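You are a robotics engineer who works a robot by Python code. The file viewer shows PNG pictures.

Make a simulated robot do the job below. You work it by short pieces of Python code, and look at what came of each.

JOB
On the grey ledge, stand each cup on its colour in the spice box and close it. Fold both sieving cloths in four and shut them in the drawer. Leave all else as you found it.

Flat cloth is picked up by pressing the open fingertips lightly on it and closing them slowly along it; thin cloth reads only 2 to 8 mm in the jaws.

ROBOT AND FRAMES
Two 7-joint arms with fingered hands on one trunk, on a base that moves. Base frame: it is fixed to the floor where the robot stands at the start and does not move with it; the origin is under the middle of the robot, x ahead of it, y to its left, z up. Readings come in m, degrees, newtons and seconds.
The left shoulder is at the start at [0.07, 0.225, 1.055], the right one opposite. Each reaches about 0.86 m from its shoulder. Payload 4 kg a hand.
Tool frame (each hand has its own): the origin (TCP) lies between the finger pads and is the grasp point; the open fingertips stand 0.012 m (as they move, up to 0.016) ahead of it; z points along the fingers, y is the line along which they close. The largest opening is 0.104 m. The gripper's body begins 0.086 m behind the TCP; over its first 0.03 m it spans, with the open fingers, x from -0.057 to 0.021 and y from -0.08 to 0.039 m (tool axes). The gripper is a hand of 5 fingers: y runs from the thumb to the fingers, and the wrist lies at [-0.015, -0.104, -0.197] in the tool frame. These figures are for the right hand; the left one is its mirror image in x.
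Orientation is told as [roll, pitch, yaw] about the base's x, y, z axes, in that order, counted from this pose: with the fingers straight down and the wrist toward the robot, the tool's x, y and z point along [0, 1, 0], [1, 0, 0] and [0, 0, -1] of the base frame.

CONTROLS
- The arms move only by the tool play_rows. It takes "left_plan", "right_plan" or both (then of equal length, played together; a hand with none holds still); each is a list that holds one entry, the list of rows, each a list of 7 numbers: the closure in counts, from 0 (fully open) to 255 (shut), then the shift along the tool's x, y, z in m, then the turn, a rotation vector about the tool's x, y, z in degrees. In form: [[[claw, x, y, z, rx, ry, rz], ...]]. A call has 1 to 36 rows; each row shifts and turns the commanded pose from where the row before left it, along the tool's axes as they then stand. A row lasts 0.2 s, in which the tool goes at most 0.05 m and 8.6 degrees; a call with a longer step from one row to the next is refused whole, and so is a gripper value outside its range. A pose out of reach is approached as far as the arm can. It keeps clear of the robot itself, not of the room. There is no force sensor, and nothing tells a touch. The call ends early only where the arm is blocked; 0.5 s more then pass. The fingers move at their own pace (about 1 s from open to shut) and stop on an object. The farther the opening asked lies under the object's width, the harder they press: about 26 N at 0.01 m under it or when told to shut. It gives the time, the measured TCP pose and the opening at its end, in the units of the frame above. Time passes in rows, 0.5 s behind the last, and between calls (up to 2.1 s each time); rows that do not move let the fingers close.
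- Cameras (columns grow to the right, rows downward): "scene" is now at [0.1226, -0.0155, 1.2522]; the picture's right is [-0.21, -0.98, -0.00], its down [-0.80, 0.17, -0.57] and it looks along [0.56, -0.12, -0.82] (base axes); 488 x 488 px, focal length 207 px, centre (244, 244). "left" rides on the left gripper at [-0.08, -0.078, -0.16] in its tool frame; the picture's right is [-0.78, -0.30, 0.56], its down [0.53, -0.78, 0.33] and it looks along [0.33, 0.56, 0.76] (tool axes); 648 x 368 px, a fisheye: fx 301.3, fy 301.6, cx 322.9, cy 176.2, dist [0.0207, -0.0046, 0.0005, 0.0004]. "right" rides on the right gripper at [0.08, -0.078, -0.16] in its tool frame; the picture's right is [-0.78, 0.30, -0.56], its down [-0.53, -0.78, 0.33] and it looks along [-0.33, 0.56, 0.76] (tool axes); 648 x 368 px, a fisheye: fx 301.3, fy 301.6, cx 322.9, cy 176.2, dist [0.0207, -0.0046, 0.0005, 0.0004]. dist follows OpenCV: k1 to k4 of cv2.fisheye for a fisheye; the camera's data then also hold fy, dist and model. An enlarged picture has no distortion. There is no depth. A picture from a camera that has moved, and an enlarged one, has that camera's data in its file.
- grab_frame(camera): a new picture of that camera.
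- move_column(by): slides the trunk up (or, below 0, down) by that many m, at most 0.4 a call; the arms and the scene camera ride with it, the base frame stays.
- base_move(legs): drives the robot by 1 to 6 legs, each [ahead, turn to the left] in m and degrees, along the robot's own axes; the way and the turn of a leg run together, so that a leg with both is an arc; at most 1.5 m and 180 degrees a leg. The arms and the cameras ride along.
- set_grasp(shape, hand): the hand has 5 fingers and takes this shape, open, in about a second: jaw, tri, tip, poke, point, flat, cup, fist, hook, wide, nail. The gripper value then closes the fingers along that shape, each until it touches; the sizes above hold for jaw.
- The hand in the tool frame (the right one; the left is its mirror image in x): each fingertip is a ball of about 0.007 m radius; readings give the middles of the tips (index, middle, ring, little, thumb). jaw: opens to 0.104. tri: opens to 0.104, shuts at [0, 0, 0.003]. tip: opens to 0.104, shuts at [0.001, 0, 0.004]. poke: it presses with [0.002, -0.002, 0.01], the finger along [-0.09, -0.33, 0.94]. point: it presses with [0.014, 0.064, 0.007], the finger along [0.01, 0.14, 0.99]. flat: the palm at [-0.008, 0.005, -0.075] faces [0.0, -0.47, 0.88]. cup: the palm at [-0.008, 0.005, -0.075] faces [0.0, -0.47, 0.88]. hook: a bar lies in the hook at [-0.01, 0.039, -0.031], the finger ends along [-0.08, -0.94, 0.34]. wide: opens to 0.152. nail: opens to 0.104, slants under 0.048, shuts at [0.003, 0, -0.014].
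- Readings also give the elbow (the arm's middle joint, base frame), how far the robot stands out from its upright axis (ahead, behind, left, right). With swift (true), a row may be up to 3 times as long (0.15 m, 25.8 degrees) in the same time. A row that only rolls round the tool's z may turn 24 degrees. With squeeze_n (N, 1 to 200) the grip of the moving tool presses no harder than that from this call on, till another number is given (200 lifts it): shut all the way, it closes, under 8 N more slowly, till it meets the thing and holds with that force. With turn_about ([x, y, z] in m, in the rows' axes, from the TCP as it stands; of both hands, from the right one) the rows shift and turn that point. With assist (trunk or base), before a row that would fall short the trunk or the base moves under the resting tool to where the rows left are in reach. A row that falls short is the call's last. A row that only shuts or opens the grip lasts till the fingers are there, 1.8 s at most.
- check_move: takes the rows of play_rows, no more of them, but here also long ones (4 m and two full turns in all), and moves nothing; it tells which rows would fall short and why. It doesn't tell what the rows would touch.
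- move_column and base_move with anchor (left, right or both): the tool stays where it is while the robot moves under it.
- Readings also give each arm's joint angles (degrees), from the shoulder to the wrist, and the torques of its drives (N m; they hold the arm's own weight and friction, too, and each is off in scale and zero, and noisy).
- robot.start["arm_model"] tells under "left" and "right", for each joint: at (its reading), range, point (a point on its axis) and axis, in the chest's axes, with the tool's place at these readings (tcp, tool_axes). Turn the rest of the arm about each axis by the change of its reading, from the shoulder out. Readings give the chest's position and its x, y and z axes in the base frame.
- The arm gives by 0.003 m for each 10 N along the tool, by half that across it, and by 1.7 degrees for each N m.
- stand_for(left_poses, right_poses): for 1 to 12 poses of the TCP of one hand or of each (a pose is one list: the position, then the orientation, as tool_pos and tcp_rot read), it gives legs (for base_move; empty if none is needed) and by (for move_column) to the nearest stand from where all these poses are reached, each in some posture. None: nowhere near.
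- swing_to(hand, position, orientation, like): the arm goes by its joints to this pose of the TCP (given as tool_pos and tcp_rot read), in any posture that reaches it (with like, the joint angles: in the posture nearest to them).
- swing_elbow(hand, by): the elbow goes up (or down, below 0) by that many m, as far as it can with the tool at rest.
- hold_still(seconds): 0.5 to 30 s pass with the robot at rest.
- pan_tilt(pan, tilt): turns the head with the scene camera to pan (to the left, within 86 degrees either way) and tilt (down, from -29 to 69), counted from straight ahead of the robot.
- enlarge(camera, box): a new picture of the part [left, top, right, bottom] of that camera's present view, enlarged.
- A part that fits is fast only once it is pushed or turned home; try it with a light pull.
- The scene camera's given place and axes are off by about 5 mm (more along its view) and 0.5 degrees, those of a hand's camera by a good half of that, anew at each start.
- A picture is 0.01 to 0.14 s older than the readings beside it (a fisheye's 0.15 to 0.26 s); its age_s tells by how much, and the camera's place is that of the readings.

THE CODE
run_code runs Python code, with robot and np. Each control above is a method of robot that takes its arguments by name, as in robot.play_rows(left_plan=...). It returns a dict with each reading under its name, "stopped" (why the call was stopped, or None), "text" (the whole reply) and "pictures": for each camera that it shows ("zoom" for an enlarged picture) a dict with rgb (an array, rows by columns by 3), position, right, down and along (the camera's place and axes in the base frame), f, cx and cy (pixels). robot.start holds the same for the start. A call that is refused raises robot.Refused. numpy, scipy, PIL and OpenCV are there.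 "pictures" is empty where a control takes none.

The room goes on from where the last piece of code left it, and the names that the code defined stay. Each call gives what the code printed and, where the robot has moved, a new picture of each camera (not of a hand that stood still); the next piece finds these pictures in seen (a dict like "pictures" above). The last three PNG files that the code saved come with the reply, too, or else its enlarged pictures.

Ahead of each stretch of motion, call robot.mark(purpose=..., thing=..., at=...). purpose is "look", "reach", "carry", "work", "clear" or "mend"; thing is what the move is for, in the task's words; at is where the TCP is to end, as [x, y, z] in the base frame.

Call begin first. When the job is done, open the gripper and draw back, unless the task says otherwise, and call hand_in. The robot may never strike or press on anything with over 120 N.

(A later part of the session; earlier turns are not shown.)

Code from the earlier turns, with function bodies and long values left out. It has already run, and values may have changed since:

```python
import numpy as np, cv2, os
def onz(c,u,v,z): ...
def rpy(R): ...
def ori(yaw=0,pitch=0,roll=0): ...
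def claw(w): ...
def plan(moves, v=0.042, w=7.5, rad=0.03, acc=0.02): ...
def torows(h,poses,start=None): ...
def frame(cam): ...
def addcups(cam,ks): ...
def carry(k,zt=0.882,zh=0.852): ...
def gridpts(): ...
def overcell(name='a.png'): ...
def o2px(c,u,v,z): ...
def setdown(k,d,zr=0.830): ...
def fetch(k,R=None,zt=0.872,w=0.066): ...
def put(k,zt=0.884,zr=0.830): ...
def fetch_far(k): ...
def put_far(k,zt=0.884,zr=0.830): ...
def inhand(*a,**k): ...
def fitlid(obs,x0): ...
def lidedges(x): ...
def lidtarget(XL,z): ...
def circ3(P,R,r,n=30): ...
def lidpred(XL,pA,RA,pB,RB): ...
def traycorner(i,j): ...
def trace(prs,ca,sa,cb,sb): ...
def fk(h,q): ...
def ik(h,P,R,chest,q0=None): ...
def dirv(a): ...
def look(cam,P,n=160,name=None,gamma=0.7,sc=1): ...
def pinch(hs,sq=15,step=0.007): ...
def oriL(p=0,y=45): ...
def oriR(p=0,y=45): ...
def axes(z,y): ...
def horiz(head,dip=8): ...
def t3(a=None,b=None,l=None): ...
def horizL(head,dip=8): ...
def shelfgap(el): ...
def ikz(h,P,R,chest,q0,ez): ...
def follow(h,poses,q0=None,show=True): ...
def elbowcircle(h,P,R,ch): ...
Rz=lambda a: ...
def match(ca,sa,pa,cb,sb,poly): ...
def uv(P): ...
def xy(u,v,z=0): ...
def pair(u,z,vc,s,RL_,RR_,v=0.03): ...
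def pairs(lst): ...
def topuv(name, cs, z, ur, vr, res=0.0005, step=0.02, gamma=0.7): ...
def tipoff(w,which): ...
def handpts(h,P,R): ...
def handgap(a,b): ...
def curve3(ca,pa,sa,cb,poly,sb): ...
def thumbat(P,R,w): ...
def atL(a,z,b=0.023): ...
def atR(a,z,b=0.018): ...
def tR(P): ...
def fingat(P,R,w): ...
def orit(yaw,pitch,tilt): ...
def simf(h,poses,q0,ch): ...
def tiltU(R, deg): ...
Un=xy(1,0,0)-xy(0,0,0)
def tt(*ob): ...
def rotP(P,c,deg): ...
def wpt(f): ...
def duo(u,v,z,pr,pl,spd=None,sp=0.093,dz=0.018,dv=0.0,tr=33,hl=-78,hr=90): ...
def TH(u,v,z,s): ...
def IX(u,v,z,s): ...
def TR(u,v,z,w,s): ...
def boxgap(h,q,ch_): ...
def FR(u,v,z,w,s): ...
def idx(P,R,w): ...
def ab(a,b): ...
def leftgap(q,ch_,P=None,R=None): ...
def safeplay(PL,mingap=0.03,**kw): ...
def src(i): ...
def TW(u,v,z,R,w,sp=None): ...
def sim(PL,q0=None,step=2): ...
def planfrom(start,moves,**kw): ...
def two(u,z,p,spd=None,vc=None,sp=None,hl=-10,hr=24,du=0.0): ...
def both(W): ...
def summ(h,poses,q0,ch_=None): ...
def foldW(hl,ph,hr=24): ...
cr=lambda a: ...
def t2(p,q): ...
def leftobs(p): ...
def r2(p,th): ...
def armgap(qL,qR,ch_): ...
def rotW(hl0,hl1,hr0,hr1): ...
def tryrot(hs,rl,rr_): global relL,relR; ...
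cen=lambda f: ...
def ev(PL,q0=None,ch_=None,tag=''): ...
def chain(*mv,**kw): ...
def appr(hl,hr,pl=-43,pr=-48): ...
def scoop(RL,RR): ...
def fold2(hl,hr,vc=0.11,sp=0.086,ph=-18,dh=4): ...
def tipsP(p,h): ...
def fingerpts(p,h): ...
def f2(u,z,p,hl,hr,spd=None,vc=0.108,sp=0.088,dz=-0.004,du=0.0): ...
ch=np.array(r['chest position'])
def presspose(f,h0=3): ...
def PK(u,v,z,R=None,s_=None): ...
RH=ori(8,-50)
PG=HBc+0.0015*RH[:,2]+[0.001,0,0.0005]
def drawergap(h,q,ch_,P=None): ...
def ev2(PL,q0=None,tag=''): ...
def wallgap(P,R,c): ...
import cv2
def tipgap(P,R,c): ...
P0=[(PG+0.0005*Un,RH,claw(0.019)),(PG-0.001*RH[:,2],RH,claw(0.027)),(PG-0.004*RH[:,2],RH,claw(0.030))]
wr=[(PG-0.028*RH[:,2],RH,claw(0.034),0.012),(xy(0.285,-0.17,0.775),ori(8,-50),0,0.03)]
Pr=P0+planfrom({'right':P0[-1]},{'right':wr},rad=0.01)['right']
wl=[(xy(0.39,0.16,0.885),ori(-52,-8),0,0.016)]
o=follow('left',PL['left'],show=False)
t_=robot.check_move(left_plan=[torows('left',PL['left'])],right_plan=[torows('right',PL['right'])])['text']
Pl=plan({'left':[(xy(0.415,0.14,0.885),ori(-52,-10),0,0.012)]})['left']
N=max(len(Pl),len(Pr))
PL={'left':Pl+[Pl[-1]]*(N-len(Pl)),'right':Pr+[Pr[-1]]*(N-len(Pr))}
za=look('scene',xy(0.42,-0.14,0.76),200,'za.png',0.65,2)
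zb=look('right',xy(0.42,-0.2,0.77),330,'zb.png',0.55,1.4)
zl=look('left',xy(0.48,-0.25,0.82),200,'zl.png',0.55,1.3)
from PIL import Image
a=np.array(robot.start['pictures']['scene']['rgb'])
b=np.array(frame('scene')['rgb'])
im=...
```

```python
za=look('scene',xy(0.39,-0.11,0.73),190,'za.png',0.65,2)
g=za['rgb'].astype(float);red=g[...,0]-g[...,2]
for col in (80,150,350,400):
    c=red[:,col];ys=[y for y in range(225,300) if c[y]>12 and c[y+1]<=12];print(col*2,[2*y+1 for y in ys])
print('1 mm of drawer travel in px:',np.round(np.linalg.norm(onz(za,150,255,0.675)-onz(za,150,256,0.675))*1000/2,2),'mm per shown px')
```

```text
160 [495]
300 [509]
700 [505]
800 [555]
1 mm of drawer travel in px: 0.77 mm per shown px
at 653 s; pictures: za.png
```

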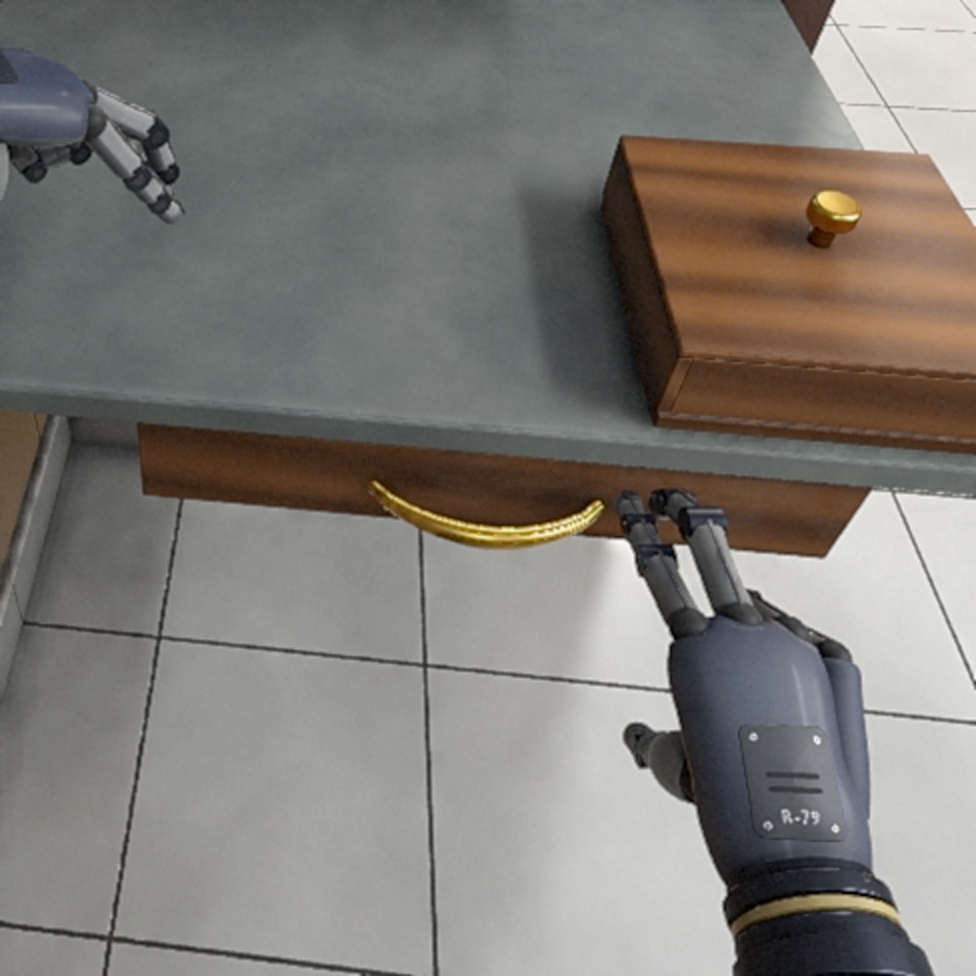

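Request:
hand_in()

```text
Handed in.
```

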